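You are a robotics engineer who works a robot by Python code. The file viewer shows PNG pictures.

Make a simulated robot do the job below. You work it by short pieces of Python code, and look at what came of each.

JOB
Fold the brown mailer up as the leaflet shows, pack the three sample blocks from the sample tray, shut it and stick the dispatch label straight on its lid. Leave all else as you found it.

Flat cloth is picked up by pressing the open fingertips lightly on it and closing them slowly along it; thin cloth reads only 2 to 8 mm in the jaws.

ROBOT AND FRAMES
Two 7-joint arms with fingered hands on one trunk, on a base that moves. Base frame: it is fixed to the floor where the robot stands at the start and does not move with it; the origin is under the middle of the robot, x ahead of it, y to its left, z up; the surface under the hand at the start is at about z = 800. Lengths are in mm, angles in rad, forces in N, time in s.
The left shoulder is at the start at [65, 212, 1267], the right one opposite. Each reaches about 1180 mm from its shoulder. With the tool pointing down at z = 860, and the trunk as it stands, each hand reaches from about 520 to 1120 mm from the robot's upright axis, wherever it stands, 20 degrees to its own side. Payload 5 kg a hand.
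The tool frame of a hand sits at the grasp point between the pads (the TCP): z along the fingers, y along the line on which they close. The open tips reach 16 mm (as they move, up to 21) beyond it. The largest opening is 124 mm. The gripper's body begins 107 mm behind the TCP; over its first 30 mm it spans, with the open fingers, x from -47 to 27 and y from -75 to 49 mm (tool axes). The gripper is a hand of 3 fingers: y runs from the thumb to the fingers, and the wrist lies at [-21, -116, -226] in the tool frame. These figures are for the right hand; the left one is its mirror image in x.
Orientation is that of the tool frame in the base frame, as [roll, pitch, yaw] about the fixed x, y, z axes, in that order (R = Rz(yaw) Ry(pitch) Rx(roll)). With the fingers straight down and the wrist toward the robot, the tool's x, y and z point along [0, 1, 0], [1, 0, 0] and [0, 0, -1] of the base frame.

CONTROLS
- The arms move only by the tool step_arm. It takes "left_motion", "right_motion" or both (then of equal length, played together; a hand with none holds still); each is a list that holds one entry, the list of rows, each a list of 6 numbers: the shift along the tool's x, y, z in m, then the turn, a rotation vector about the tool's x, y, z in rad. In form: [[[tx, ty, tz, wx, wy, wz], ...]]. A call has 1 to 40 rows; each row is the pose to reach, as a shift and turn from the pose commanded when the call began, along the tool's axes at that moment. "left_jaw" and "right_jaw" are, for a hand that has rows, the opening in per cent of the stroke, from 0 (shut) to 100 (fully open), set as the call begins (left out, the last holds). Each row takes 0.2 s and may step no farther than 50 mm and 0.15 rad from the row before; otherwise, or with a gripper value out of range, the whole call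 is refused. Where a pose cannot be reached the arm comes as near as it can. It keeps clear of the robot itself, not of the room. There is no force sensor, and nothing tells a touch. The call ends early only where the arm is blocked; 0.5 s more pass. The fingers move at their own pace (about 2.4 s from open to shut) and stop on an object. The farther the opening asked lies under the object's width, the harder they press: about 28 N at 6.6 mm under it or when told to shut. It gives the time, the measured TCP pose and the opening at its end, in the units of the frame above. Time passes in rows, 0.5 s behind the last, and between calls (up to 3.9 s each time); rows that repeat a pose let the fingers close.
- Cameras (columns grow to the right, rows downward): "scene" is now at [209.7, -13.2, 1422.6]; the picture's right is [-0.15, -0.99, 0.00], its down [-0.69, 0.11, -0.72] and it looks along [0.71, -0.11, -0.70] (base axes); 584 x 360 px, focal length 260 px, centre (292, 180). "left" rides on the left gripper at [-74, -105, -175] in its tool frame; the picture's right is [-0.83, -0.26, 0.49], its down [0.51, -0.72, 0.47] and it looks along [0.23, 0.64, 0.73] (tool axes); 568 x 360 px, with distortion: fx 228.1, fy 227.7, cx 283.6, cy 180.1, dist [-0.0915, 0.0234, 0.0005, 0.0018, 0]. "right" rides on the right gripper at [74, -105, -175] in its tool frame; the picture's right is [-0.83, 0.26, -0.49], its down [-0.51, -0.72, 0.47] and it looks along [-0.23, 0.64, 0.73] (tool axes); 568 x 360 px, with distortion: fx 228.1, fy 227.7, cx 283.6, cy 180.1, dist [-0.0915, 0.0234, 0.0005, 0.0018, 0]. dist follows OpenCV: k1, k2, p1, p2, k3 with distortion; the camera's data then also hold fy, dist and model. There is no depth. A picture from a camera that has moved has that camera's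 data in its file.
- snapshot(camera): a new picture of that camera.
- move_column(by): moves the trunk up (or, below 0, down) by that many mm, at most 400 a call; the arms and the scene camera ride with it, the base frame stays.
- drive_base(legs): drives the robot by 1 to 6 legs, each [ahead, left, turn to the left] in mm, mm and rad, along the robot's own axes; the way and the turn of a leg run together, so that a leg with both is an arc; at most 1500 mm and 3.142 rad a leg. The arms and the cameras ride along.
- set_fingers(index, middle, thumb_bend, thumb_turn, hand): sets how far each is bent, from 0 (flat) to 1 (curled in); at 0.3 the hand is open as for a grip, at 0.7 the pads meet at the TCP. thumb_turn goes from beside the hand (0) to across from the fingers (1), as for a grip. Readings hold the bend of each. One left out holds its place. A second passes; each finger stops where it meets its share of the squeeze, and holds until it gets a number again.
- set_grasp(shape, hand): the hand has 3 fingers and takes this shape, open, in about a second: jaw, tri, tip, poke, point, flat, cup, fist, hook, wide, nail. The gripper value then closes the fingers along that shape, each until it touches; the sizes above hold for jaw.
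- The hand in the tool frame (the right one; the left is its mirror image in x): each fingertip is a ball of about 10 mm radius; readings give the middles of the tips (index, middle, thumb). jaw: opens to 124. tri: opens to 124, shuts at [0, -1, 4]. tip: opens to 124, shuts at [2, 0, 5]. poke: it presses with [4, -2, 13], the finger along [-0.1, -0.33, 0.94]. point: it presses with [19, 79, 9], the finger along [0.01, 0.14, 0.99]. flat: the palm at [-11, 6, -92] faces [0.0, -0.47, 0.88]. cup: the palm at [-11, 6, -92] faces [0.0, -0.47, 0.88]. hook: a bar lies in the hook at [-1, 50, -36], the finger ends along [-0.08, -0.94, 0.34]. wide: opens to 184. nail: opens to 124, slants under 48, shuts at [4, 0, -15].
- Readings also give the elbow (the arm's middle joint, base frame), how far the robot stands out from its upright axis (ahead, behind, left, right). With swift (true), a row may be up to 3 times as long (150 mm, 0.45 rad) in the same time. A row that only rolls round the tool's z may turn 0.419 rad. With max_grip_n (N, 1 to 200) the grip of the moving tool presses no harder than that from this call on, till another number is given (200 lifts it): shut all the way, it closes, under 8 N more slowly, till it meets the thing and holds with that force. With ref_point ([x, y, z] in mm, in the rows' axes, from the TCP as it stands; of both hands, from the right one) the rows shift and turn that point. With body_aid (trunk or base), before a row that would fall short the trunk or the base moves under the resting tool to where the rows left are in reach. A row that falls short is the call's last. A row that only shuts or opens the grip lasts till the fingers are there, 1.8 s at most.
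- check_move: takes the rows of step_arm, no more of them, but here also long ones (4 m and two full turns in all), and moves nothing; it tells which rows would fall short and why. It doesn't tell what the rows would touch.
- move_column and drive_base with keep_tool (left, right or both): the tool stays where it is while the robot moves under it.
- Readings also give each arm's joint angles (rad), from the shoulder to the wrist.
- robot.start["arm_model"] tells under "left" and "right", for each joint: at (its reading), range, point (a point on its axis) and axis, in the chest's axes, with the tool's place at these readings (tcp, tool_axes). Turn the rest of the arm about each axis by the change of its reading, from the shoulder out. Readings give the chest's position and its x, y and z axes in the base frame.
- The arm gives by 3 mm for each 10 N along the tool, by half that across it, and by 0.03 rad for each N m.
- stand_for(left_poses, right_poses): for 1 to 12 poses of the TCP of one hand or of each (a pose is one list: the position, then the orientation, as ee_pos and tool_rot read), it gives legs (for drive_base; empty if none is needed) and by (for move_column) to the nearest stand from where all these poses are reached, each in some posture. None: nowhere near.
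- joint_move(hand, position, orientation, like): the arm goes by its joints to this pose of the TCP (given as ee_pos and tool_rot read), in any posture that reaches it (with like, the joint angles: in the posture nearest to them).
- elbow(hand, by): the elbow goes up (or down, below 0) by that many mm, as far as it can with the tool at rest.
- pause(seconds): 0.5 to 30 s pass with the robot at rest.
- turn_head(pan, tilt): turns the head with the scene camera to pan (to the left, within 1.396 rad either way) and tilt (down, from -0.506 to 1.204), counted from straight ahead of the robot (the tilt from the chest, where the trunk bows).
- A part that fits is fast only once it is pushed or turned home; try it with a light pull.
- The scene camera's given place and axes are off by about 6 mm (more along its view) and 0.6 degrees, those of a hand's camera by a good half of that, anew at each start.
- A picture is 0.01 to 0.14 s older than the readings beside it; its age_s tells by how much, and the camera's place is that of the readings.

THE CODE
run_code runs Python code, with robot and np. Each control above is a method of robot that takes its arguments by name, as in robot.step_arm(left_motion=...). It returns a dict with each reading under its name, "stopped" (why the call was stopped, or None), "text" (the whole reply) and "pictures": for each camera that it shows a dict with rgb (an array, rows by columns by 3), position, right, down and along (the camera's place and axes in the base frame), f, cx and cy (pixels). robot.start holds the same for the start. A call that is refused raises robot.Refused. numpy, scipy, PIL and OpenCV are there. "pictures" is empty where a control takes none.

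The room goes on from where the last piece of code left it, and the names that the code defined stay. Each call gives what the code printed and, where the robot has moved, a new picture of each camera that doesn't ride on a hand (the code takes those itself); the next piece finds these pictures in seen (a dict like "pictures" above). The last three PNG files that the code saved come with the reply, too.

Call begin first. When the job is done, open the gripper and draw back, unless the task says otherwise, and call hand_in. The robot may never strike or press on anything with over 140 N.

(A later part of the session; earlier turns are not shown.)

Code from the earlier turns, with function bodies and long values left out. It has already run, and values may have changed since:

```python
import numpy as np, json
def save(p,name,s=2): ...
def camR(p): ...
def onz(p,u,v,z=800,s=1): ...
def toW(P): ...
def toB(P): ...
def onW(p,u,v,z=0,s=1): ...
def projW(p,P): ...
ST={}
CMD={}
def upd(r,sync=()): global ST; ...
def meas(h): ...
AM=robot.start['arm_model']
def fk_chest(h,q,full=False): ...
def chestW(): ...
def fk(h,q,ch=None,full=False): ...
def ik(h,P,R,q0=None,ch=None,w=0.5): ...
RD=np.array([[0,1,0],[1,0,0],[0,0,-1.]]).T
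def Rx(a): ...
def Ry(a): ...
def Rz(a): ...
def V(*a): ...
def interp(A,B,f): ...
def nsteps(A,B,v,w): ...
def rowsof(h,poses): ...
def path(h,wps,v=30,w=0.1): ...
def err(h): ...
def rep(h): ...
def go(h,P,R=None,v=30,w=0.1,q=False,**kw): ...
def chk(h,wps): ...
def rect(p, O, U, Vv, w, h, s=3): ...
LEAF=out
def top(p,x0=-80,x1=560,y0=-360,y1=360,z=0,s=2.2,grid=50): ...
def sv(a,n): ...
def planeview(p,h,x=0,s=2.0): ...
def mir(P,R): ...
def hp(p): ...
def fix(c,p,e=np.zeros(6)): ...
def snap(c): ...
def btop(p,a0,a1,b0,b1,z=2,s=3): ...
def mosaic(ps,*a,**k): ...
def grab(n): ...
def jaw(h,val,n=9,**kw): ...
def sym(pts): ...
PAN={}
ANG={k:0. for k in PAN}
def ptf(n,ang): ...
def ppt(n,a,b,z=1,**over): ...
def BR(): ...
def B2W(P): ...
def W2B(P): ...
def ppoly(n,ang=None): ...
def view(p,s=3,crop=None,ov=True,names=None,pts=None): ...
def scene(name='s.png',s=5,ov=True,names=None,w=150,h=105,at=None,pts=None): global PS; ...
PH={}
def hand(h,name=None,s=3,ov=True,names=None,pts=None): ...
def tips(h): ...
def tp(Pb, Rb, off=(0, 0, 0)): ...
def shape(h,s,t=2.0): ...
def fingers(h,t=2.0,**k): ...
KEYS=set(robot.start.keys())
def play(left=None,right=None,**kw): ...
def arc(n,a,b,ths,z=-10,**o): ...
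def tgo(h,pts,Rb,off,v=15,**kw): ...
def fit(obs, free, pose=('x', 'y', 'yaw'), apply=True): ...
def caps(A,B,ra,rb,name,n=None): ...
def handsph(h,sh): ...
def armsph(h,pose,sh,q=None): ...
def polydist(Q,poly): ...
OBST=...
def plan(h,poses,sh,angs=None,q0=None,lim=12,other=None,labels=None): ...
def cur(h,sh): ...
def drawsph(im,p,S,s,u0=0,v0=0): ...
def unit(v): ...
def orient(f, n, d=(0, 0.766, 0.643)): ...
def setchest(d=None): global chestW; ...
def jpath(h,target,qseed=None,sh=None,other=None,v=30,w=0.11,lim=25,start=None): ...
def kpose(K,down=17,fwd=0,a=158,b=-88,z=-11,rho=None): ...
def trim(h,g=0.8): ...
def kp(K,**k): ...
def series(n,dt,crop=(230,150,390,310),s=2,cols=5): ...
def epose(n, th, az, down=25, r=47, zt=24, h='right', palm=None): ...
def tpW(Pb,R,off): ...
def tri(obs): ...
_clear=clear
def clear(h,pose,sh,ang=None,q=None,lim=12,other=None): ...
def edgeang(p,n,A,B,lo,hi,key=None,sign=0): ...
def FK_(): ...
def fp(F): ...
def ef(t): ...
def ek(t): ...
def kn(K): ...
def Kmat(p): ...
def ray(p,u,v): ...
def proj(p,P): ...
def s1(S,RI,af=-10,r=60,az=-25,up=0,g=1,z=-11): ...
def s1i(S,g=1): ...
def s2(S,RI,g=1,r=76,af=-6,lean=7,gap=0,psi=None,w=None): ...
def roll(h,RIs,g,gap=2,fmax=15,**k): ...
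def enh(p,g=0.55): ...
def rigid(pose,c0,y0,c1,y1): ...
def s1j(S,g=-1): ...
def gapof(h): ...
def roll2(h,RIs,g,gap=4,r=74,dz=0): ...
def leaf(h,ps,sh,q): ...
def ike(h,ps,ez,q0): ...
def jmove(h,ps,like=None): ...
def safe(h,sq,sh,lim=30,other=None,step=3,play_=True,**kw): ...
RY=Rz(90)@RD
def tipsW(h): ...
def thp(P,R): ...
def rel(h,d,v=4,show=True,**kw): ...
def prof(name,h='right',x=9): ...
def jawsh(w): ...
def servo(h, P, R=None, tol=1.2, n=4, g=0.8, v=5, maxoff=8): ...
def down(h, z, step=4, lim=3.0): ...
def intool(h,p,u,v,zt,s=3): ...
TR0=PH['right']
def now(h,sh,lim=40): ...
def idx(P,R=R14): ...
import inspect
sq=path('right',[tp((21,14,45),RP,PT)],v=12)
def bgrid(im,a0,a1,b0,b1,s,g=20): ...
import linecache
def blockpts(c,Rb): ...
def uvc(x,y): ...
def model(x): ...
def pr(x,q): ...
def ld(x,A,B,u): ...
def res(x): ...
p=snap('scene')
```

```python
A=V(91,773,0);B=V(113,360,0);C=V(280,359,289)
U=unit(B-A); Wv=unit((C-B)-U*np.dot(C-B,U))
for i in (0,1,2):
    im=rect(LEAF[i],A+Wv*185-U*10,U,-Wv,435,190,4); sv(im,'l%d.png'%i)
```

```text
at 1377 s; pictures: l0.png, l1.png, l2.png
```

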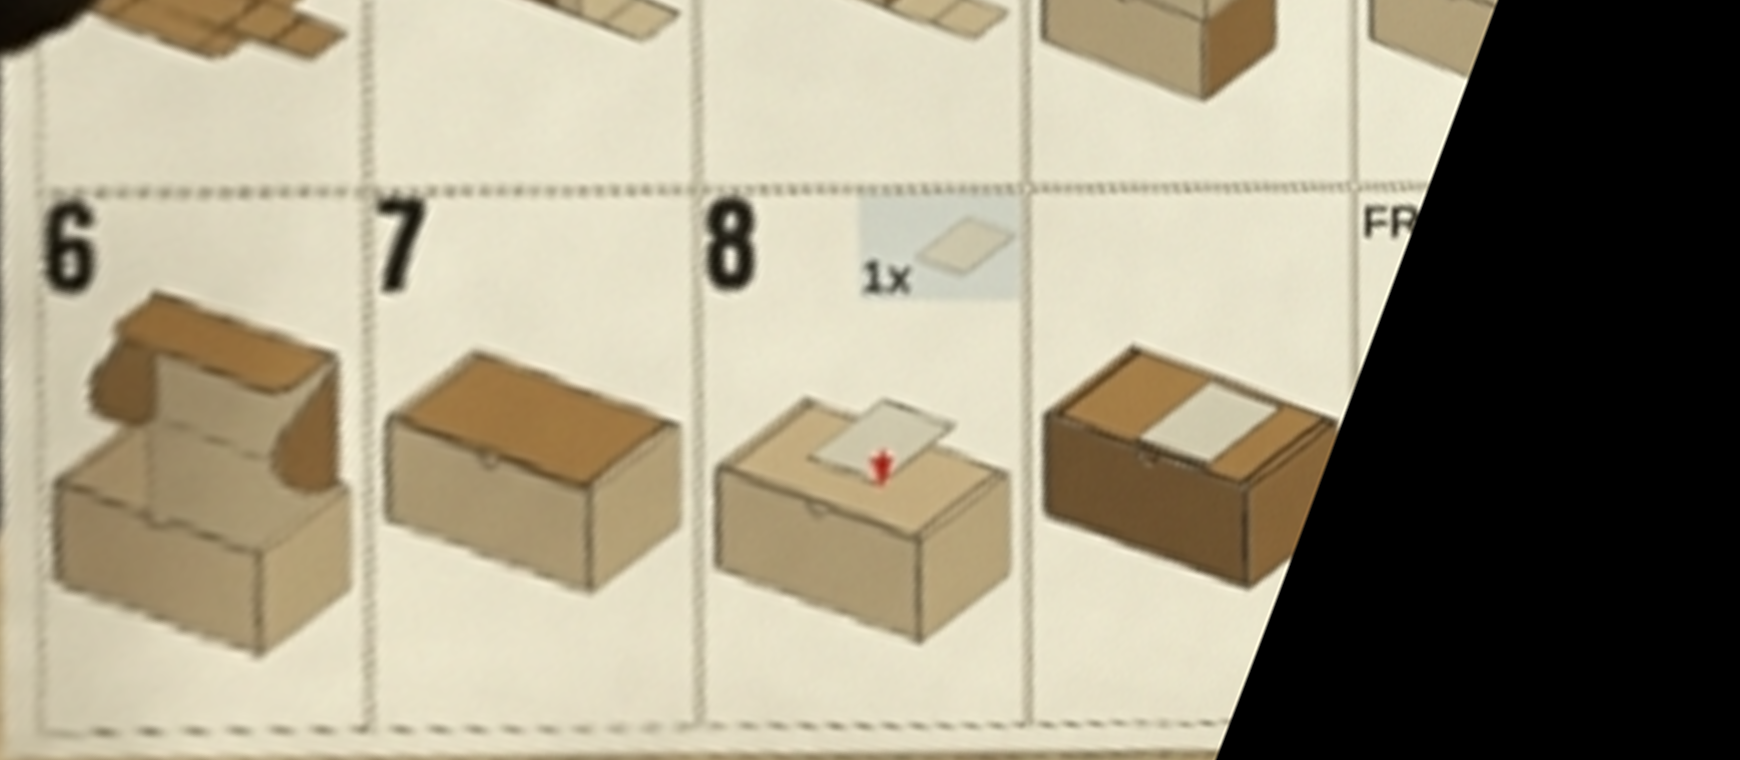

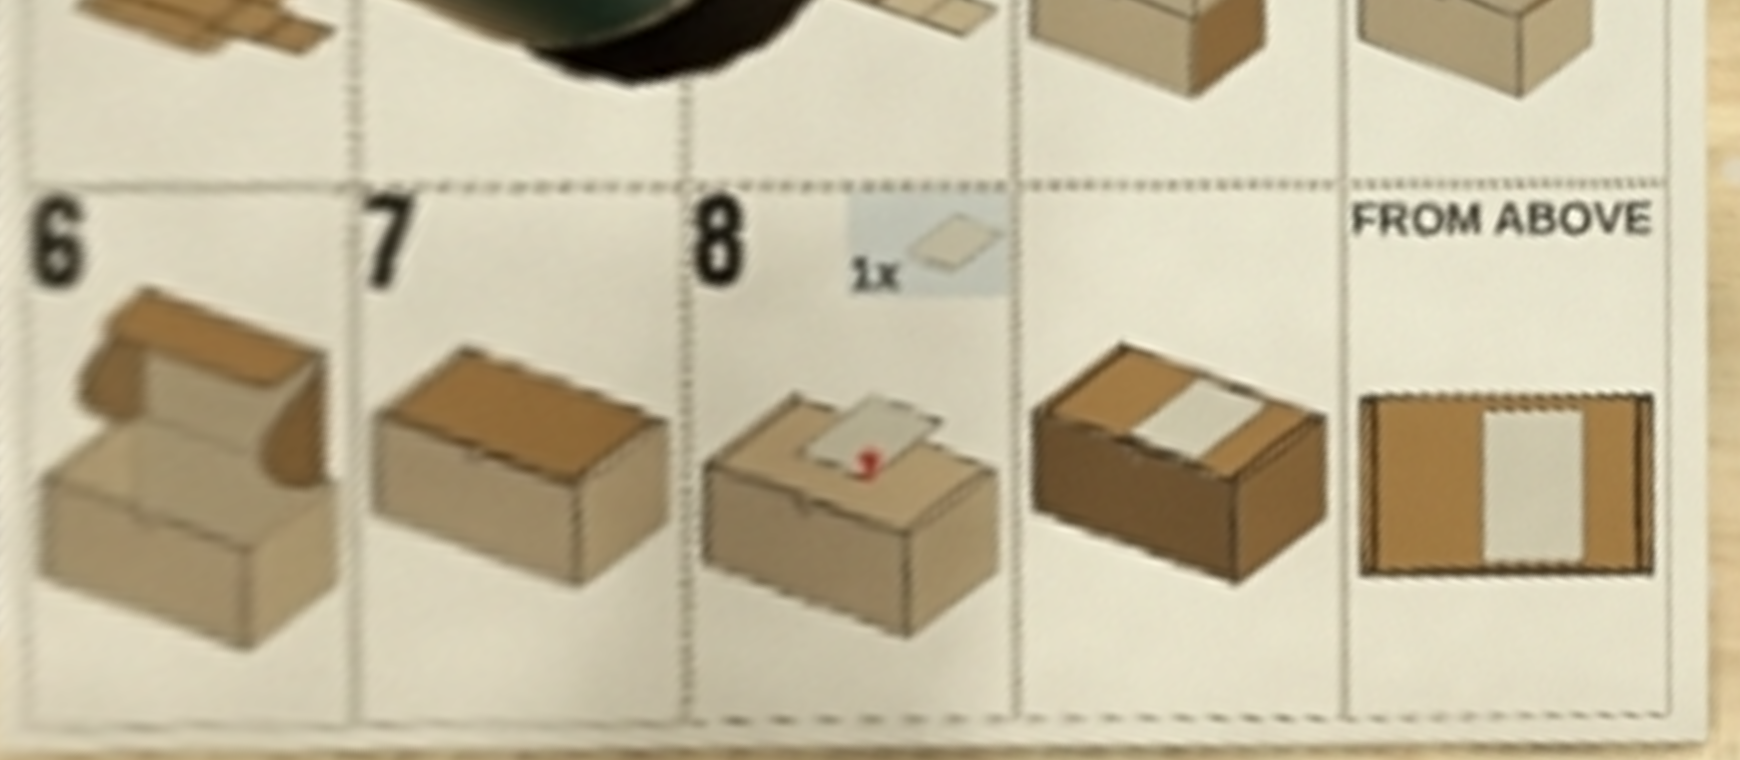

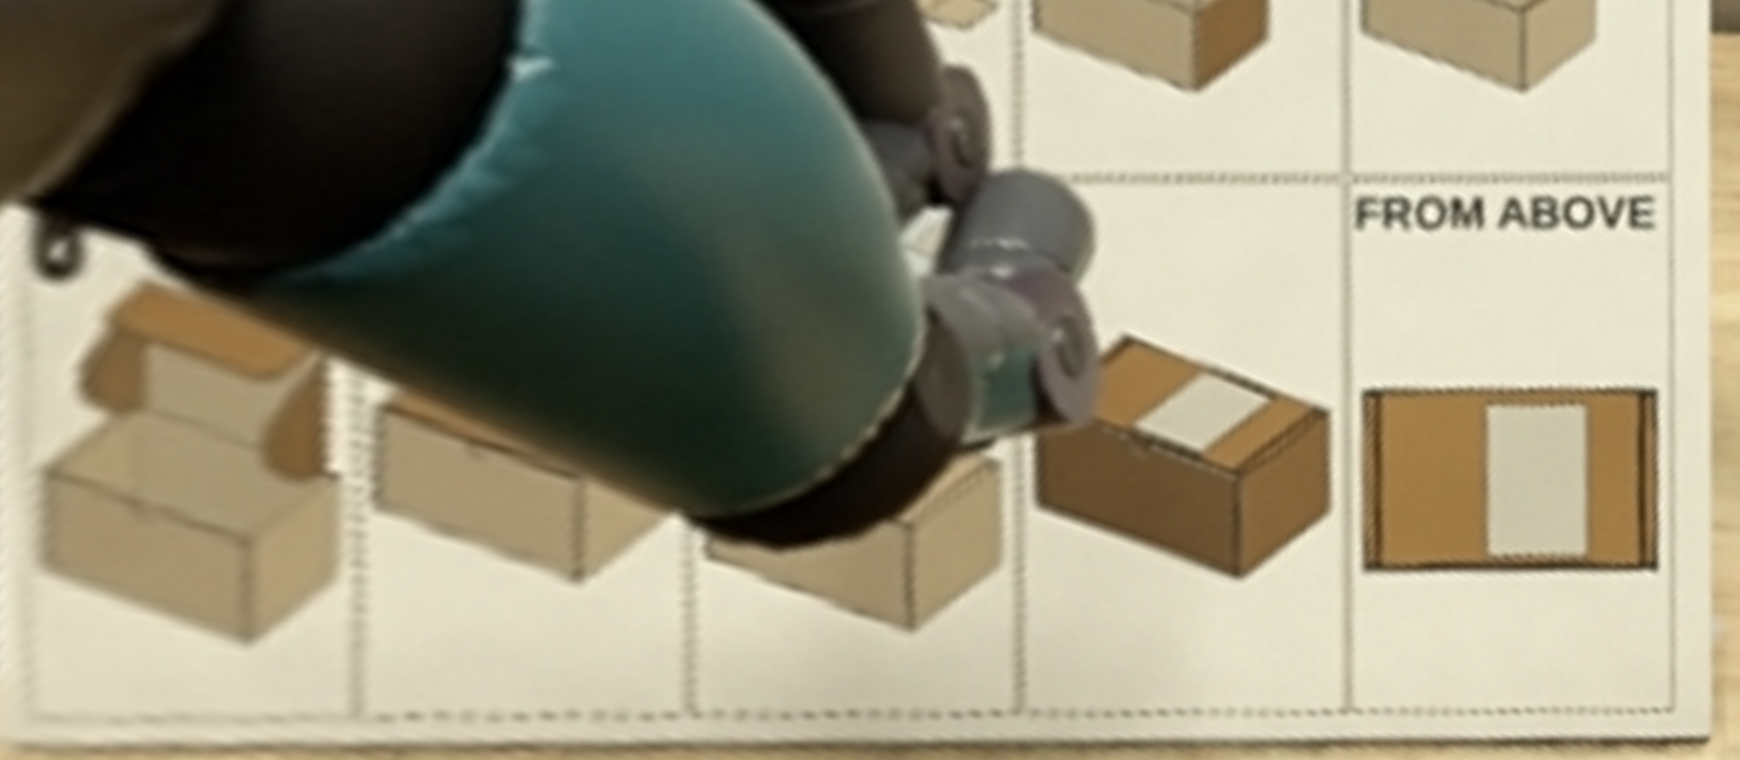

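```python
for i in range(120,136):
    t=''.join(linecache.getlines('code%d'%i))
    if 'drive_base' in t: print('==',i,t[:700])
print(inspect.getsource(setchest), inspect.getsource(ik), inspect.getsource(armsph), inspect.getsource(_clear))
print(toW(ST['left_elbow']).round(), [ (k,ST[k]) for k in ST if 'base' in k or 'chest' in k or 'stand' in k])
print(PAN['Wl'],PAN['T'],PAN['L'])
```

```text
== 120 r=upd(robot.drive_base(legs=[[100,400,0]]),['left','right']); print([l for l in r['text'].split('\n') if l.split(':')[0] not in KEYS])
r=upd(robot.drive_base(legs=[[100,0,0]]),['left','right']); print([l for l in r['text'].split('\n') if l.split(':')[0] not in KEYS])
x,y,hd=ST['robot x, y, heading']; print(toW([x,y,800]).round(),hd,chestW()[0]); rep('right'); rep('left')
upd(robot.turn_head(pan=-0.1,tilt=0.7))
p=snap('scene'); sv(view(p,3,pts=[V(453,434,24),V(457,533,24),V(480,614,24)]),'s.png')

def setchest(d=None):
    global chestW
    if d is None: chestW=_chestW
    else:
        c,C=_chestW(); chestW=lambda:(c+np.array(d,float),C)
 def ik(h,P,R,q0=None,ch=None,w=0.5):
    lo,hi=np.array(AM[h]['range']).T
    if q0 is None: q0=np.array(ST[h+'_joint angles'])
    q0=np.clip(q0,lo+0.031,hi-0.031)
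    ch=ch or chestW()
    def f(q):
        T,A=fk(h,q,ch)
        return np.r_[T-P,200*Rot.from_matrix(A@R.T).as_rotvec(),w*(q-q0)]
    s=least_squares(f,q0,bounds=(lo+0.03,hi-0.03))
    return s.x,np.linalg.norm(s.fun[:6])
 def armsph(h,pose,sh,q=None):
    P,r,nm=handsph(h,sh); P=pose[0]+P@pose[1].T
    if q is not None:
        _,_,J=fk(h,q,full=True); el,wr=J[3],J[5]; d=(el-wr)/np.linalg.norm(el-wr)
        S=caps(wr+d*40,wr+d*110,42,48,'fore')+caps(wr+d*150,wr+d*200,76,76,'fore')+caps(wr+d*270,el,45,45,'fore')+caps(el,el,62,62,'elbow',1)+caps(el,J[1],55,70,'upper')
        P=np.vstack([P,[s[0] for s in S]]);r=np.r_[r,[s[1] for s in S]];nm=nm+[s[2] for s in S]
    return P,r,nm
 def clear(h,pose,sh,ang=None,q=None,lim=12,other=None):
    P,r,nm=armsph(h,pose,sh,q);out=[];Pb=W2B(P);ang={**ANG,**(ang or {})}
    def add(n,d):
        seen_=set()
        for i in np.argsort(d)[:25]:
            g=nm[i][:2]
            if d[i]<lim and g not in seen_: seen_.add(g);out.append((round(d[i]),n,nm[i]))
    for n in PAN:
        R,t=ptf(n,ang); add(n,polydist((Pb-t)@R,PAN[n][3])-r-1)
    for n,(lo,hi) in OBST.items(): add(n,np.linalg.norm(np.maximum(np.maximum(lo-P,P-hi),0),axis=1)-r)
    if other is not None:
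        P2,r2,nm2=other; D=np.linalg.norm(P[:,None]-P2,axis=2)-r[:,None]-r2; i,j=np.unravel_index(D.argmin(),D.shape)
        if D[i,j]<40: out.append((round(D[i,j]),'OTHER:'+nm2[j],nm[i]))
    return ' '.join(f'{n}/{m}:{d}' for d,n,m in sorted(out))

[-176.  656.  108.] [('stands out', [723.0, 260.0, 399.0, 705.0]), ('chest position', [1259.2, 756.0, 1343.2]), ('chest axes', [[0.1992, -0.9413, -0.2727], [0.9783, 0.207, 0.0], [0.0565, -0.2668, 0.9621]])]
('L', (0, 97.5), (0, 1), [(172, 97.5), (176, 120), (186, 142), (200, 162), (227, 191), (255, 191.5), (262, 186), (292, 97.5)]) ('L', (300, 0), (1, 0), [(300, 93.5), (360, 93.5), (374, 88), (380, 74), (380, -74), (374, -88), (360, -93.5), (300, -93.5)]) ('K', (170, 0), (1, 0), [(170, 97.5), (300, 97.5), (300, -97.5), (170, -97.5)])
at 1377 s; pictures: none, as the robot has not moved
```

```python
upd(robot.elbow(hand='right',by=-120)); CMD['right']=meas('right'); print(toW(ST['right_elbow']).round())
upd(robot.turn_head(pan=-0.3,tilt=0.75))
r=upd(robot.drive_base(legs=[[-180,0,0]]),['left','right']); print([l for l in r['text'].split('\n') if l.split(':')[0] not in KEYS])
r=upd(robot.drive_base(legs=[[0,-448,0]]),['left','right']); print([l for l in r['text'].split('\n') if l.split(':')[0] not in KEYS])
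x,y,hd=ST['robot x, y, heading']; print(toW([x,y,800]).round(),hd,chestW()[0]); rep('right'); rep('left')
upd(robot.turn_head(pan=0,tilt=0.62)); upd(robot.pause(seconds=1))
scene('s.png',5)
```

```text
[-105. -299.  525.]
[]
[]
[-559. -112.    0.] -1.37 [-536.7 -114.8  542.5]
right P [ -39.5 -268.1  302.4] err [0. 0. 0.] [0. 0. 0.] w 18.3 q [1.782, 1.134, -1.517, 2.155, -1.236, 1.044, 2.51]
left P [148.9 138.2 557.4] err [0. 0. 0.] [0. 0. 0.] w 0.3 q [0.595, 0.241, 0.059, 2.299, 0.173, -0.504, 0.059]
at 1390 s; pictures: scene, s.png
```

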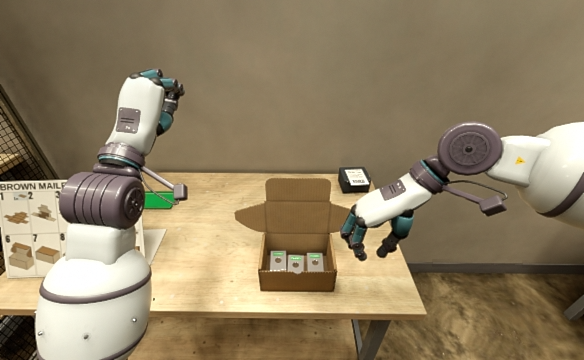

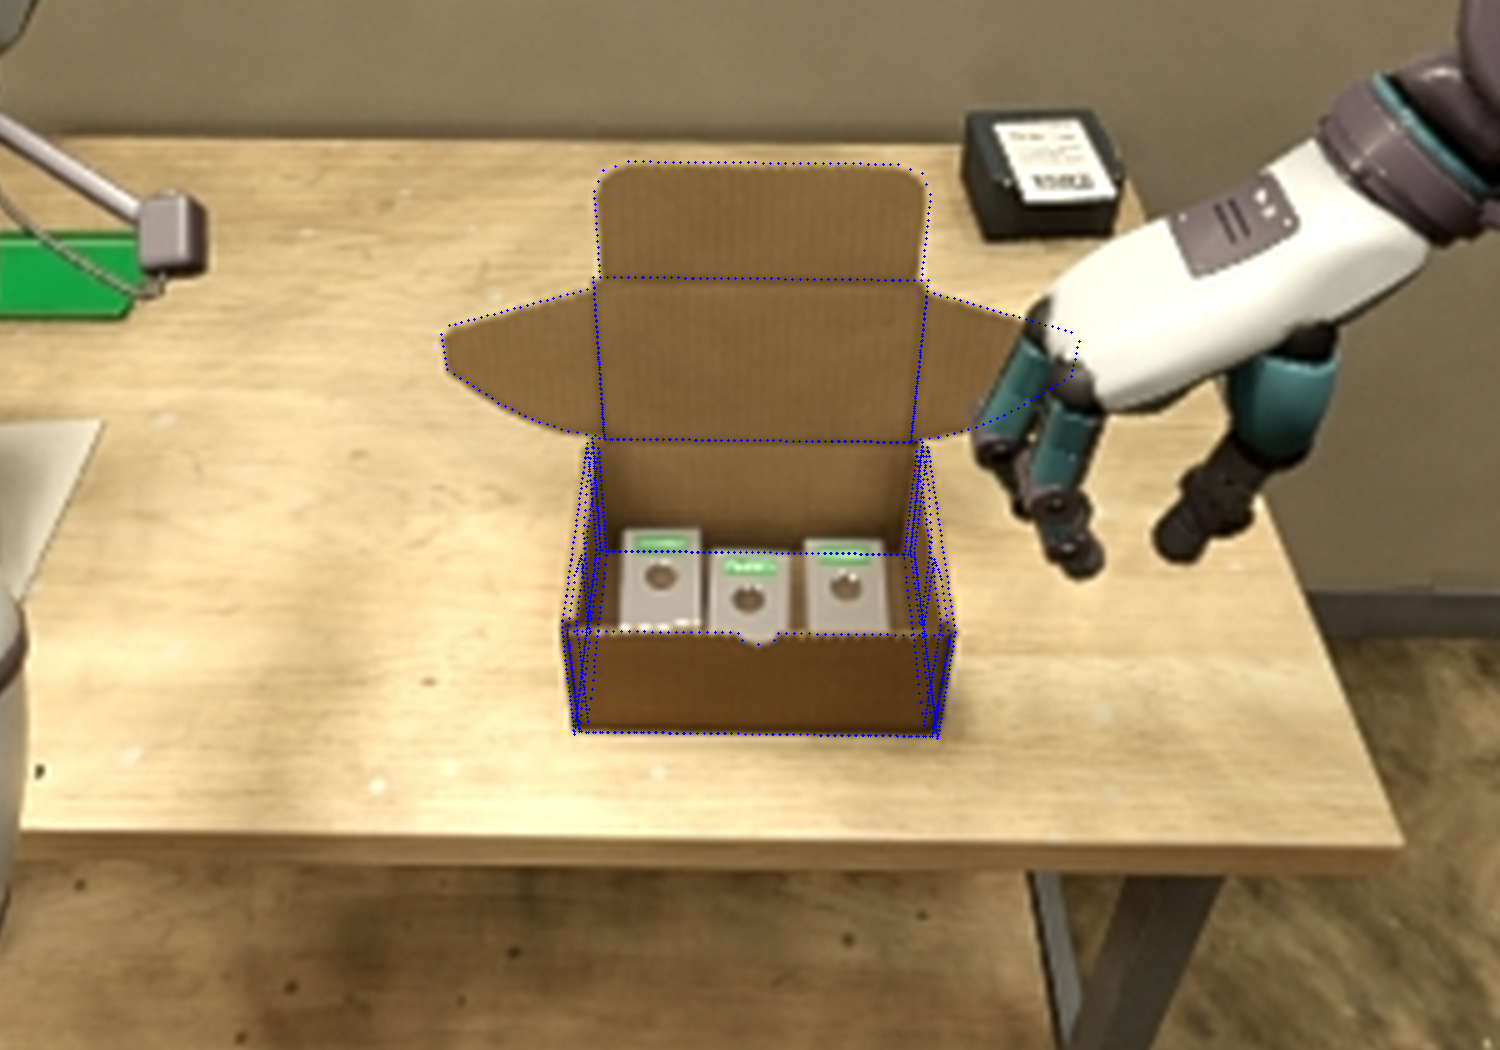

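```python
print(OBST); print(AM['right']['range'])
def tuckpose(phi,th,b=-20,r=56,lag=0):
    pitch=ANG['K']-90+th+phi-lag
    return tp(ppt('T',300+r,b,1,L=th,T=phi),Ry(-pitch)@RD,(0,0,3))
phis=[0,20,40,60,80,95,105]
for q0 in ([0.8,0.6,-0.5,1.8,0,1,0.3],[0.5,0.4,-0.3,2.0,0,0.3,0]):
    print(q0)
    plan('right',[tuckpose(f,5) for f in phis],'shut',angs=[dict(L=5,T=f) for f in phis],q0=np.array(q0),lim=25,labels=phis)
```

```text
{'table': (array([  -5., -475., -110.]), array([680., 790.,   0.])), 'disp': (array([ 522., -452.,    0.]), array([ 660., -325.,   75.])), 'wall': (array([  700., -2000.,  -800.]), array([ 900., 2000., 2000.])), 'fence': (array([-2000.,   930.,  -800.]), array([ 900., 1000., 2000.]))}
[[-1.15192, 2.96706], [-0.40143, 2.56563], [-2.56563, 2.56563], [0.03491, 2.51327], [-2.86234, 2.86234], [-2.00713, 2.00713], [-3.00197, 3.00197]]
[0.8, 0.6, -0.5, 1.8, 0, 1, 0.3]
0 e0 [ 1.2  0.4 -0.7  1.9  0.4 -1.8  0.8] el [-145. -469.  267.] T/idx3:-1 T/mid3:-1 T/th3:-1
20 e0 [ 1.   0.5 -0.8  2.1  0.1 -1.6  0.9] el [-195. -509.  231.] T/idx3:-1 T/mid3:-1 T/th3:-1
40 e0 [ 0.9  0.5 -0.9  2.2 -0.4 -1.4  1.1] el [-252. -540.  198.] T/idx3:-1 T/mid3:-1 T/th3:-1
60 e0 [ 0.8  0.6 -1.   2.1 -0.9 -1.2  1.4] el [-299. -560.  179.] T/idx3:-1 T/mid3:-1 T/th3:-1
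80 e0 [ 0.8  0.6 -1.2  1.9 -1.4 -1.2  1.8] el [-303. -563.  178.] T/idx3:-1 T/mid3:-1 T/th3:-1
95 e0 [ 0.8  0.5 -1.3  1.7 -1.7 -1.4  2. ] el [-288. -545.  176.] T/idx3:-1 T/mid3:-1 T/th3:-1
105 e0 [ 0.8  0.5 -1.3  1.6 -1.9 -1.5  2.1] el [-273. -524.  173.] T/idx3:-1 T/mid3:-1 T/th3:-1 table/wrist:1
[0.5, 0.4, -0.3, 2.0, 0, 0.3, 0]
0 e0 [ 0.9 -0.1 -0.3  1.9 -0.1 -1.9  0.2] el [-206. -267.  176.] T/idx3:-1 T/mid3:-1 T/th3:-1
20 e0 [ 0.7 -0.  -0.4  2.1 -0.2 -1.5  0.3] el [-283. -300.  119.] T/idx3:-1 T/mid3:-1 T/th3:-1
40 e0 [ 0.5  0.1 -0.4  2.2 -0.4 -1.1  0.4] el [-377. -337.   78.] T/idx3:-1 T/mid3:-1 T/th3:-1
60 e0 [ 0.3 -0.  -0.4  2.1 -0.8 -0.5  0.7] el [-483. -308.   59.] T/idx3:-1 T/mid3:-1 T/th3:-1
80 e0 [ 0.1 -0.4 -0.1  1.9 -0.6  0.3  0.2] el [-547. -151.   92.] T/idx3:-1 T/mid3:-1 T/th3:-1
95 e0 [ 0.2 -0.4  0.   1.7 -0.4  0.7  0.1] el [-522. -153.   90.] T/idx3:-1 T/mid3:-1 T/th3:-1
105 e0 [ 0.3 -0.4  0.   1.6 -0.4  1.   0. ] el [-489. -162.   88.] T/idx3:-1 T/mid3:-1 T/th3:-1 table/wrist:1
at 1390 s; pictures: none, as the robot has not moved
```

```python
HSR=np.array([[0,1,0],[0,0,1],[1,0,0]],float); HSL=np.array([[0,1,0],[0,0,-1],[-1,0,0]],float)
PK=V(4,0,4); PKL=V(-4,0,4)
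def hs(h,dn=25,yw=0):
    # side-on hand, fingers toward the box middle, dipped by dn, turned toward the back by yw
    return Rz(-yw)@Rx(-dn)@HSR if h=='right' else Rz(yw)@Rx(dn)@HSL
def wingpose(h,phi,th=0,s=62,r=68,dn=25,yw=0,off=11.2):
    sg=-1 if h=='right' else 1; n='Wr' if h=='right' else 'Wl'
    return tp(ppt(n,170+s,sg*(97.5+r),1-off,**{'L':th,n:phi}),hs(h,dn,yw),PK if h=='right' else PKL)
ph=[0,25,50,75,100]
for h,q0 in (('right',[0.8,0.6,-0.9,1.8,0,0,1]),('left',[0.8,0.6,-0.9,1.8,0,0,1])):
    print(h,AM[h]['range']); n='Wr' if h=='right' else 'Wl'
    plan(h,[wingpose(h,f) for f in ph],'poke',angs=[{'T':60,n:f} for f in ph],q0=np.array(q0) if h=='right' else None,lim=15,labels=ph)
```

```text
right [[-1.15192, 2.96706], [-0.40143, 2.56563], [-2.56563, 2.56563], [0.03491, 2.51327], [-2.86234, 2.86234], [-2.00713, 2.00713], [-3.00197, 3.00197]]
0 e0 [ 0.7  0.7 -0.3  1.6  1.6 -0.8  0.4] el [-337. -608.  192.] Wr/th3:-1 Wr/idx3:1
25 e0 [ 0.6  0.7 -0.3  1.7  1.6 -0.8  0.4] el [-363. -621.  191.] Wr/th2:-1 Wr/idx3:1
50 e0 [ 0.5  0.7 -0.3  1.7  1.5 -0.7  0.5] el [-382. -628.  189.] Wr/idx3:1 Wr/th2:9
75 e0 [ 0.5  0.7 -0.3  1.8  1.5 -0.7  0.6] el [-392. -627.  184.] Wr/idx3:0
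100 e0 [ 0.5  0.7 -0.4  1.8  1.4 -0.7  0.6] el [-389. -616.  176.] Wr/idx3:0
left [[-1.15192, 2.96706], [-0.40143, 2.56563], [-2.56563, 2.56563], [0.03491, 2.51327], [-2.86234, 2.86234], [-2.00713, 2.00713], [-3.00197, 3.00197]]
0 e0 [ 0.6  0.2  0.2  1.6  1.1 -1.3  0.3] el [-324.  183.  108.] Wl/th3:-1 Wl/idx3:1
25 e0 [ 0.6  0.2  0.2  1.7  1.1 -1.3  0.3] el [-350.  182.   97.] Wl/th2:-1 Wl/idx3:1
50 e0 [ 0.5  0.1  0.2  1.8  1.1 -1.3  0.3] el [-373.  175.   87.] Wl/idx3:1 Wl/th2:9
75 e0 [ 0.5  0.1  0.1  1.8  1.1 -1.3  0.4] el [-390.  162.   80.] Wl/idx3:0
100 e0 [ 0.5  0.1  0.1  1.8  1.  -1.3  0.4] el [-396.  146.   76.] Wl/idx3:0
at 1390 s; pictures: none, as the robot has not moved
```

```python
T1=(V(-30,-290,340),Ry(-25)@RD)
q,e=ik('right',*T1,q0=np.array([0.9,0.5,-0.8,2.1,0,-1.5,0.8])); print(q,e)
sq=jpath('right',T1,qseed=q,sh=jawsh(20),other=cur('left','shut'),lim=60); print(np.round([s[0] for s in sq[::3]]).tolist())
TL=tp((-10,270,230),hs('left',15))
sq2=jpath('left',TL,qseed=[0.7,0.4,0,1.9,1,-1.1,0.3],sh='shut',other=cur('right',jawsh(20)),lim=60); print(np.round([s[0] for s in sq2[::3]]).tolist())
```

```text
[ 1.5  1.1 -1.2  2.5  0.7 -1.5  1.3] 61.551489645661626
Traceback (most recent call last):
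  File "code181", line 3, in <module>
    sq=jpath('right',T1,qseed=q,sh=jawsh(20),other=cur('left','shut'),lim=60); print(np.round([s[0] for s in sq[::3]]).tolist())
  File "code28", line 5, in jpath
    assert e<1,('ik',e,q1)
           ^^^
AssertionError: ('ik', np.float64(61.551215392336665), array([ 1.6,  1.1, -1.3,  2.5,  0.7, -1.5,  1.3]))
at 1390 s; pictures: none, as the robot has not moved
```

```python
T1=(V(70,-400,360),Ry(-25)@RD)
q,e=ik('right',*T1,q0=np.array([0.9,0.5,-0.8,2.1,0,-1.5,0.8])); print(q,e)
sq=jpath('right',T1,qseed=q,sh=jawsh(20),other=cur('left','shut'),lim=60); print(np.round([s[0] for s in sq[::3]]).tolist())
TL=tp((-10,270,230),hs('left',15))
sq2=jpath('left',TL,qseed=[0.7,0.4,0,1.9,1,-1.1,0.3],sh='shut',other=cur('right',jawsh(20)),lim=60); print(np.round([s[0] for s in sq2[::3]]).tolist())
print(robot.check_move(right_motion=rowsof('right',sq[:40]))['text'])
```

```text
[ 0.7  1.  -0.2  2.4  0.5 -1.4  0.8] 0.00215427404221669
jpath 29 rows [ 1.8  1.1 -1.5  2.2 -1.2  1.   2.5] -> [ 0.7  1.  -0.2  2.4  0.5 -1.4  0.8]
[[-40.0, -242.0, 315.0], [-38.0, -176.0, 362.0], [-26.0, -129.0, 424.0], [-1.0, -109.0, 492.0], [39.0, -123.0, 548.0], [87.0, -170.0, 573.0], [125.0, -234.0, 554.0], [138.0, -299.0, 501.0], [122.0, -350.0, 437.0], [84.0, -390.0, 376.0]]
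jpath 19 rows [ 0.6  0.2  0.1  2.3  0.2 -0.5  0.1] -> [ 0.5  0.3  0.3  1.8  1.5 -1.3  0.4]
[[162.0, 140.0, 533.0], [189.0, 143.0, 458.0], [199.0, 141.0, 383.0], [191.0, 138.0, 320.0], [170.0, 136.0, 273.0], [138.0, 139.0, 241.0], [112.0, 146.0, 230.0]]
every row is in reach
right fingertips at the last pose, as now bent (base frame): [[641.0, 167.0, 1162.0], [618.0, 162.0, 1163.0], [627.0, 202.0, 1146.0]]
at 1390 s; pictures: scene
```

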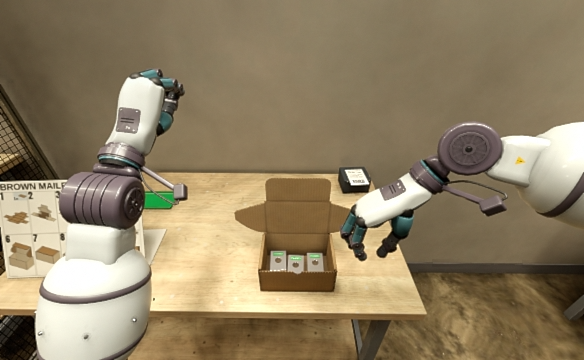

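```python
play(right=sq); rep('right'); print(toW(ST['right_elbow']).round())
safe('left',sq2,'shut',lim=40,other=cur('right',jawsh(20)))
hand('left'); scene('s.png',5)
```

```text
right P [  68.  -400.   359.3] err [-2.   0.  -0.7] [0.2 0.3 0.2] w 18.3 q [1.497, 1.361, -1.271, 2.412, 0.494, -1.126, 1.278]
[-385. -784.  503.]
left P [110.8 143.1 227.4] err [-1.2 -2.9 -2.6] [0.1 0.1 0. ] w 0.3 q [0.431, 0.469, 0.169, 1.765, 1.574, -1.14, 0.41]
elbow [-421.  319.  124.]
at 1400 s; pictures: scene, left.png, s.png
```

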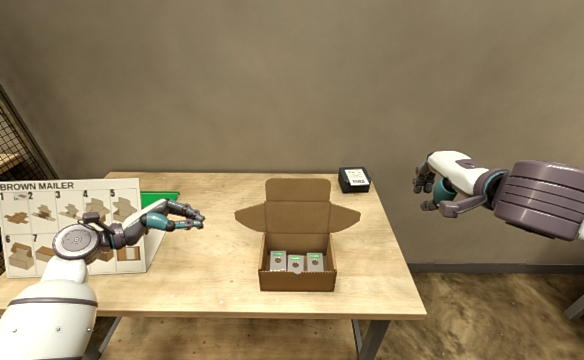

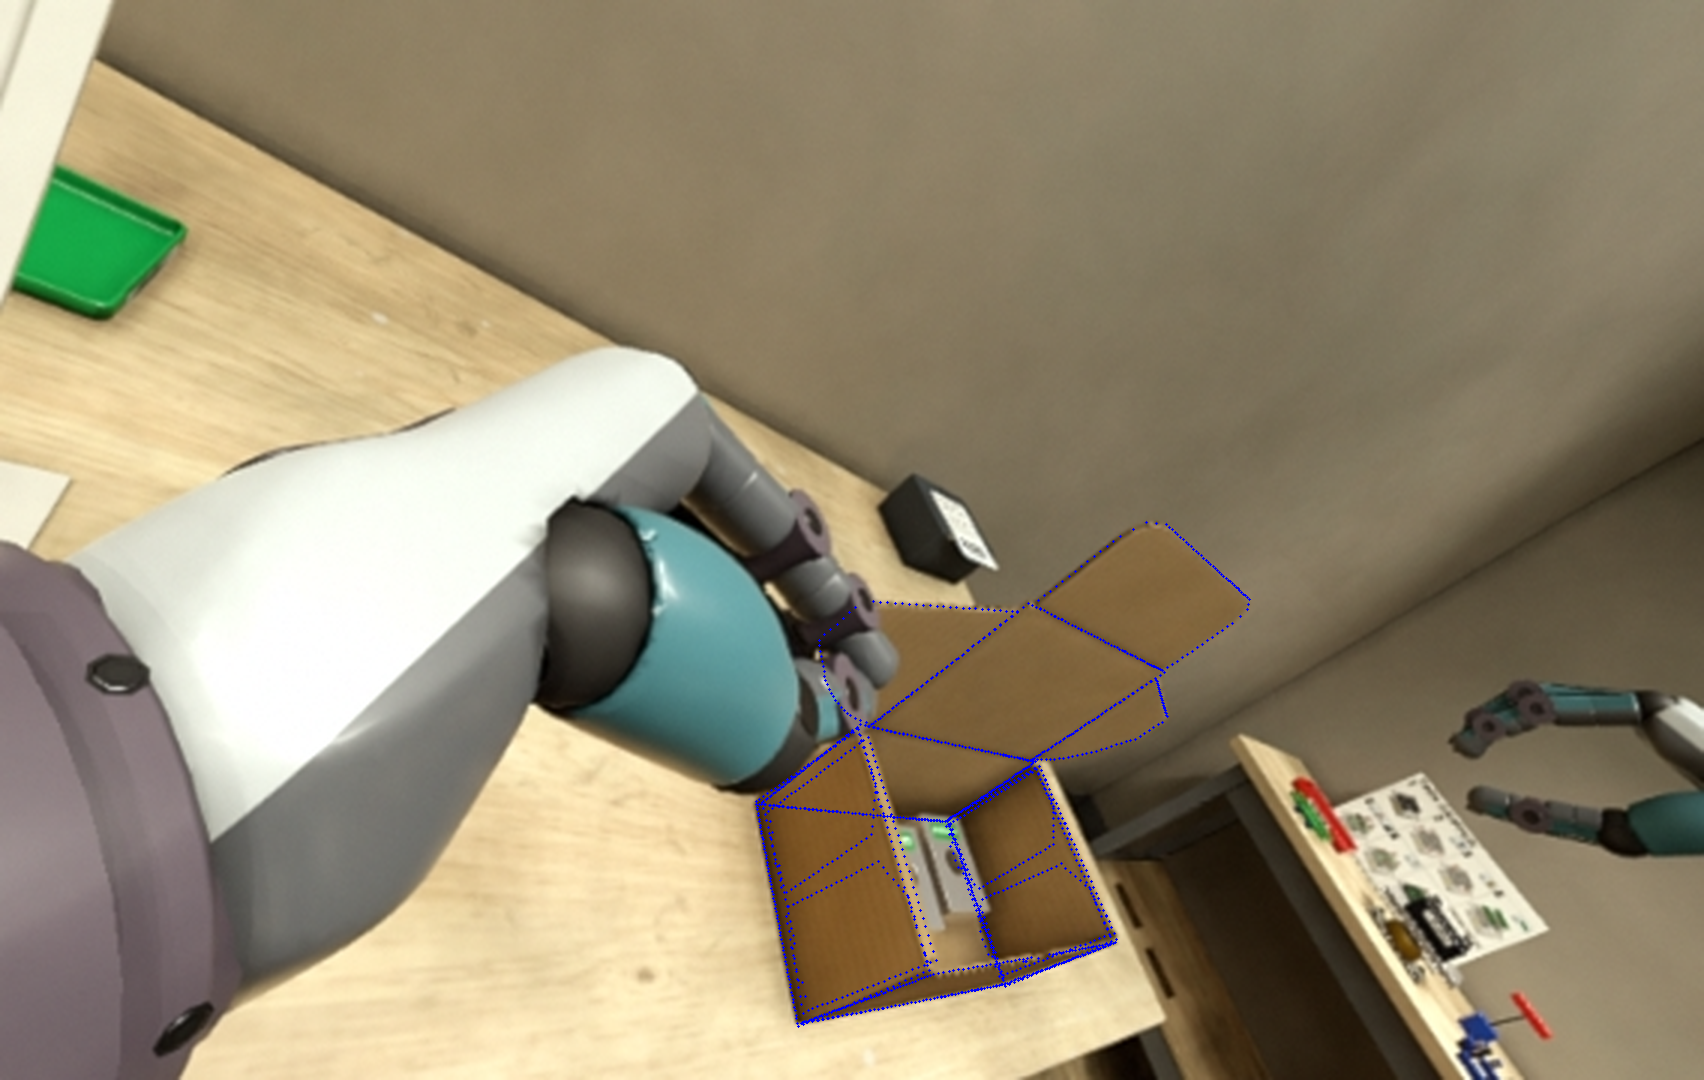

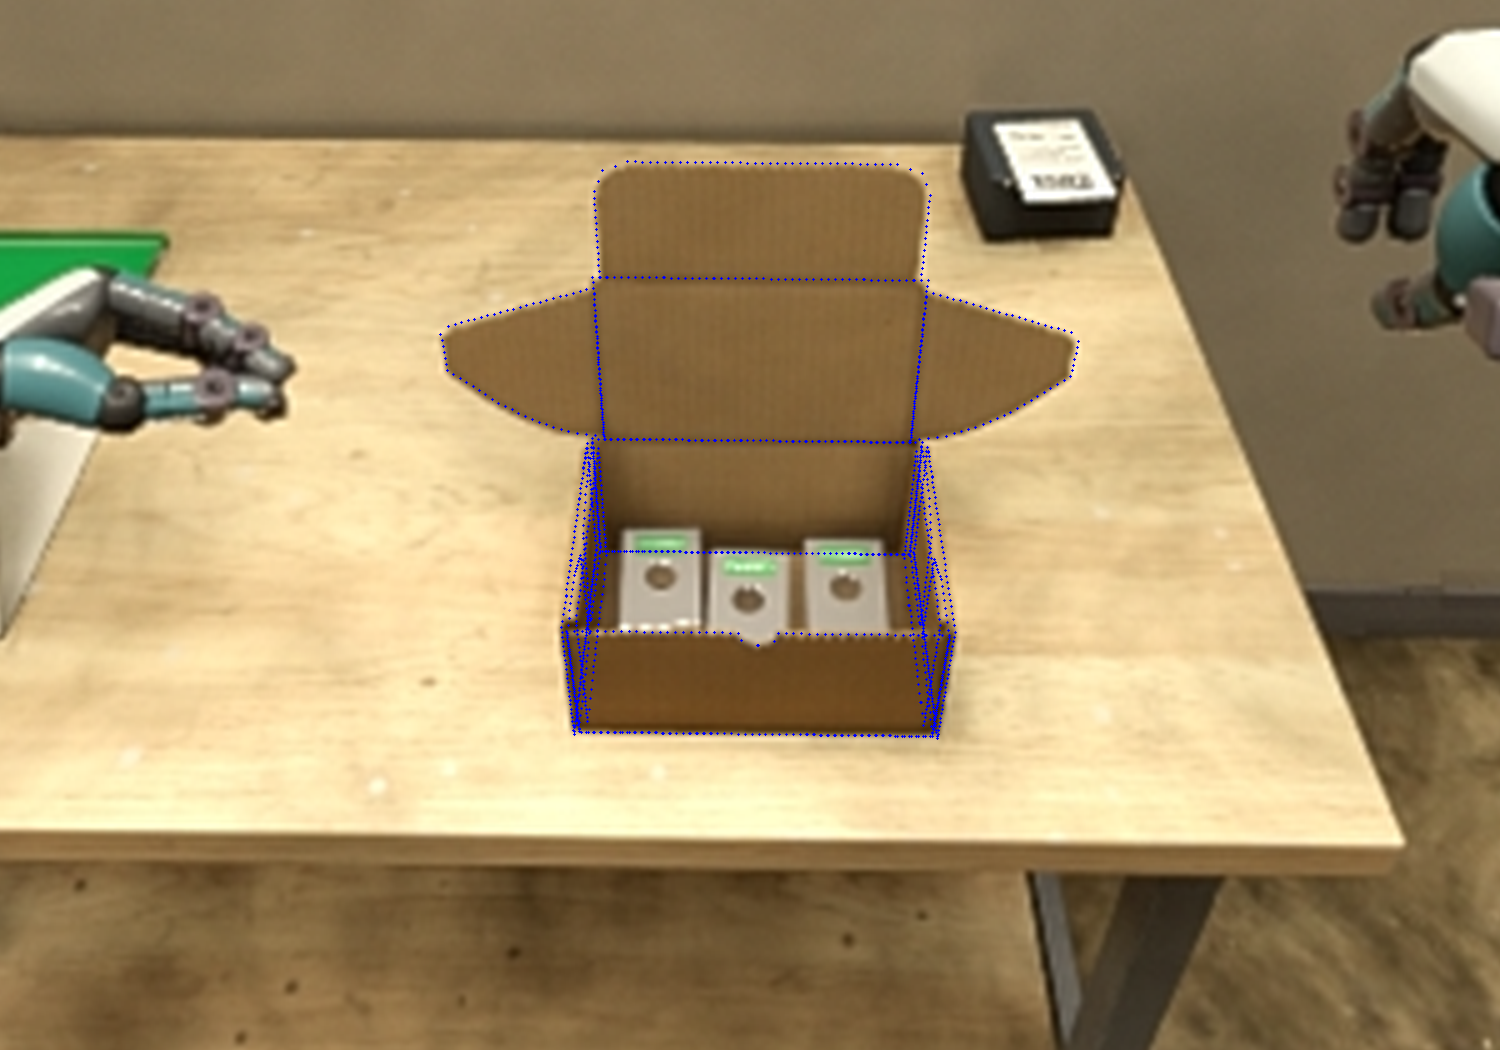

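```python
jaw('right',26,n=3)
P0,R0=tuckpose(0,ANG['L'],b=-5,r=54,lag=-8)
ok=safe('right',path('right',[(V(120,-250,385),Ry(-15)@RD),(P0+V(0,0,60),R0)],v=22),jawsh(32),lim=10)
if ok:
    servo('right',P0+V(0,0,48),R0); print(down('right',P0[2],step=8,lim=4)); servo('right',P0,R0)
    print(tips('right').round(1),ppt('T',354,0).round(1))
hand('left'); 
plan('right',[tuckpose(f,min(12,f/3+1),b=-5,r=54,lag=-8+f*0.2) for f in (0,20,40,60,80,95)],'shut',lim=-50)
```

```text
right P [ 200.  -128.9  351.5] err [0.8 0.1 0.2] [ 0.2  0.1 -0.2] w 31.8 q [1.695, 0.581, -1.325, 1.876, 0.78, -1.517, 1.232]
elbow [ -99. -555.  480.]
right servo e [ 0.6  0.8 -1.1] off [0.6 1.1 1. ]
True
right servo e [-0.2 -0.2  0.8] off [0.4 2.8 2. ]
[[103.5   2.7 289.3]
 [103.5 -21.3 290.3]
 [ 50.4  -4.7 286.5]] [ 77.6   0.  288.3]
0 e0 [ 1.6  0.6 -1.4  1.9  0.7 -1.5  1.3] el [-104. -559.  452.] 
1 e0 [ 1.5  0.7 -1.5  2.1  0.2 -1.5  1.5] el [-131. -586.  411.] 
2 e0 [ 1.4  0.7 -1.6  2.2 -0.4 -1.6  1.6] el [-151. -590.  368.] 
3 e0 [ 1.3  0.6 -1.7  2.1 -0.8 -1.6  1.7] el [-161. -582.  338.] 
4 e0 [ 1.3  0.6 -1.8  2.  -1.1 -1.7  1.9] el [-162. -562.  313.] 
5 e0 [ 1.3  0.5 -1.9  1.8 -1.4 -1.8  2. ] el [-159. -539.  296.]
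at 1412 s; pictures: scene, left.png
```

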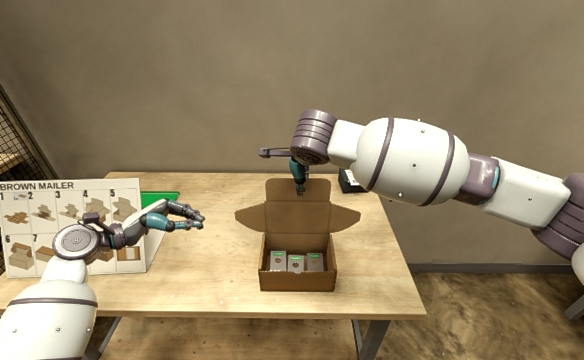

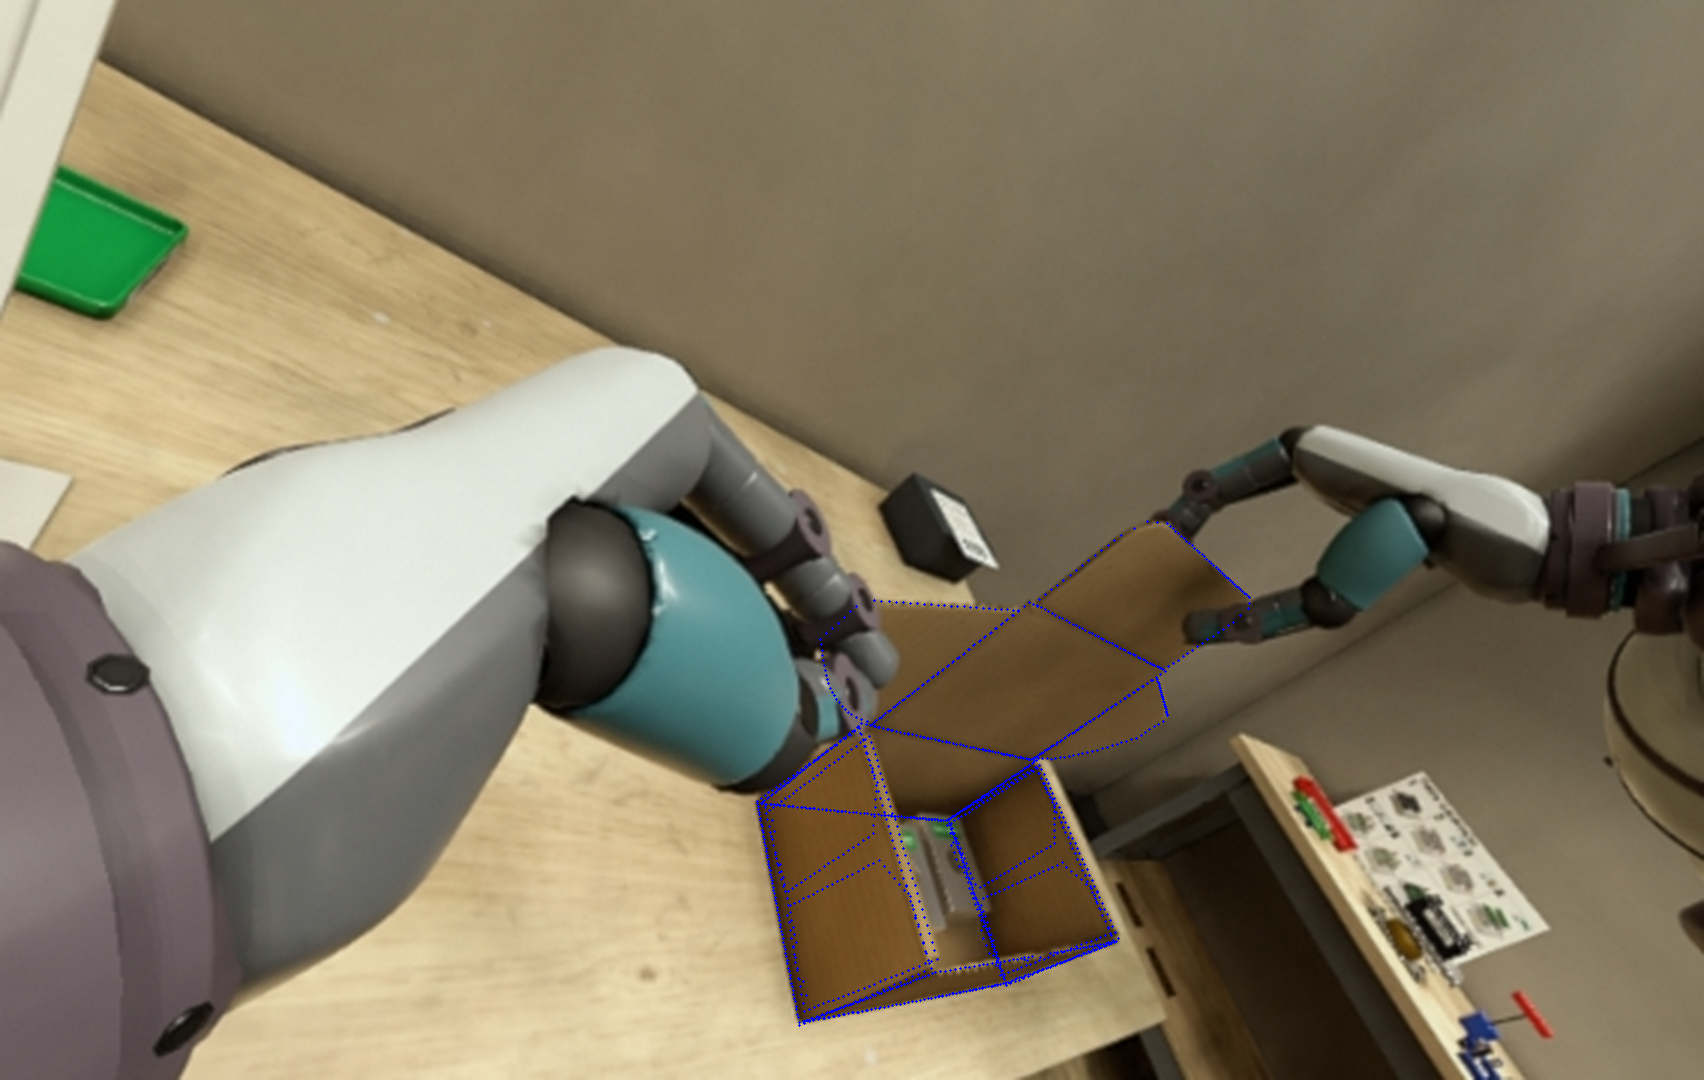

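```python
OFFR=CMD['right'][0]-meas('right')[0]
print(jaw('right',0,n=6,max_grip_n=25),ST['right_fingertips'],err('right'))
def tk(f,th,lag,r=54):
    P,R=tuckpose(f,th,b=-5,r=r,lag=lag); return P+V(0,0,-0.5),R
sq=path('right',[tk(f,th,lg) for f,th,lg in ((3,2,-12),(10,4,-13),(20,6,-13),(30,8,-12),(40,10,-11))],v=6,w=0.05)
print(len(sq),robot.check_move(right_motion=rowsof('right',sq))['text'][:60])
play(right=sq); rep('right'); ANG['T']=40; ANG['L']=10
hand('left'); scene('s.png',5)
```

```text
0.0 [[7.2, 6.1, 5.6], [-14.9, 7.6, 3.9], [-0.7, -9.8, 3.8]] (array([-0.2, -1.1, -3. ]), array([ 0.2,  0.1, -0.3]))
20 every row is in reach
right fingertips at the last pose, as 
right P [ 133.1 -130.1  271.9] err [-1.9 -1.1  0.8] [ 0.5 -0.1 -0.1] w 0.0 q [1.4, 0.654, -1.689, 2.159, -0.604, -1.58, 1.695]
at 1419 s; pictures: scene, left.png, s.png
```

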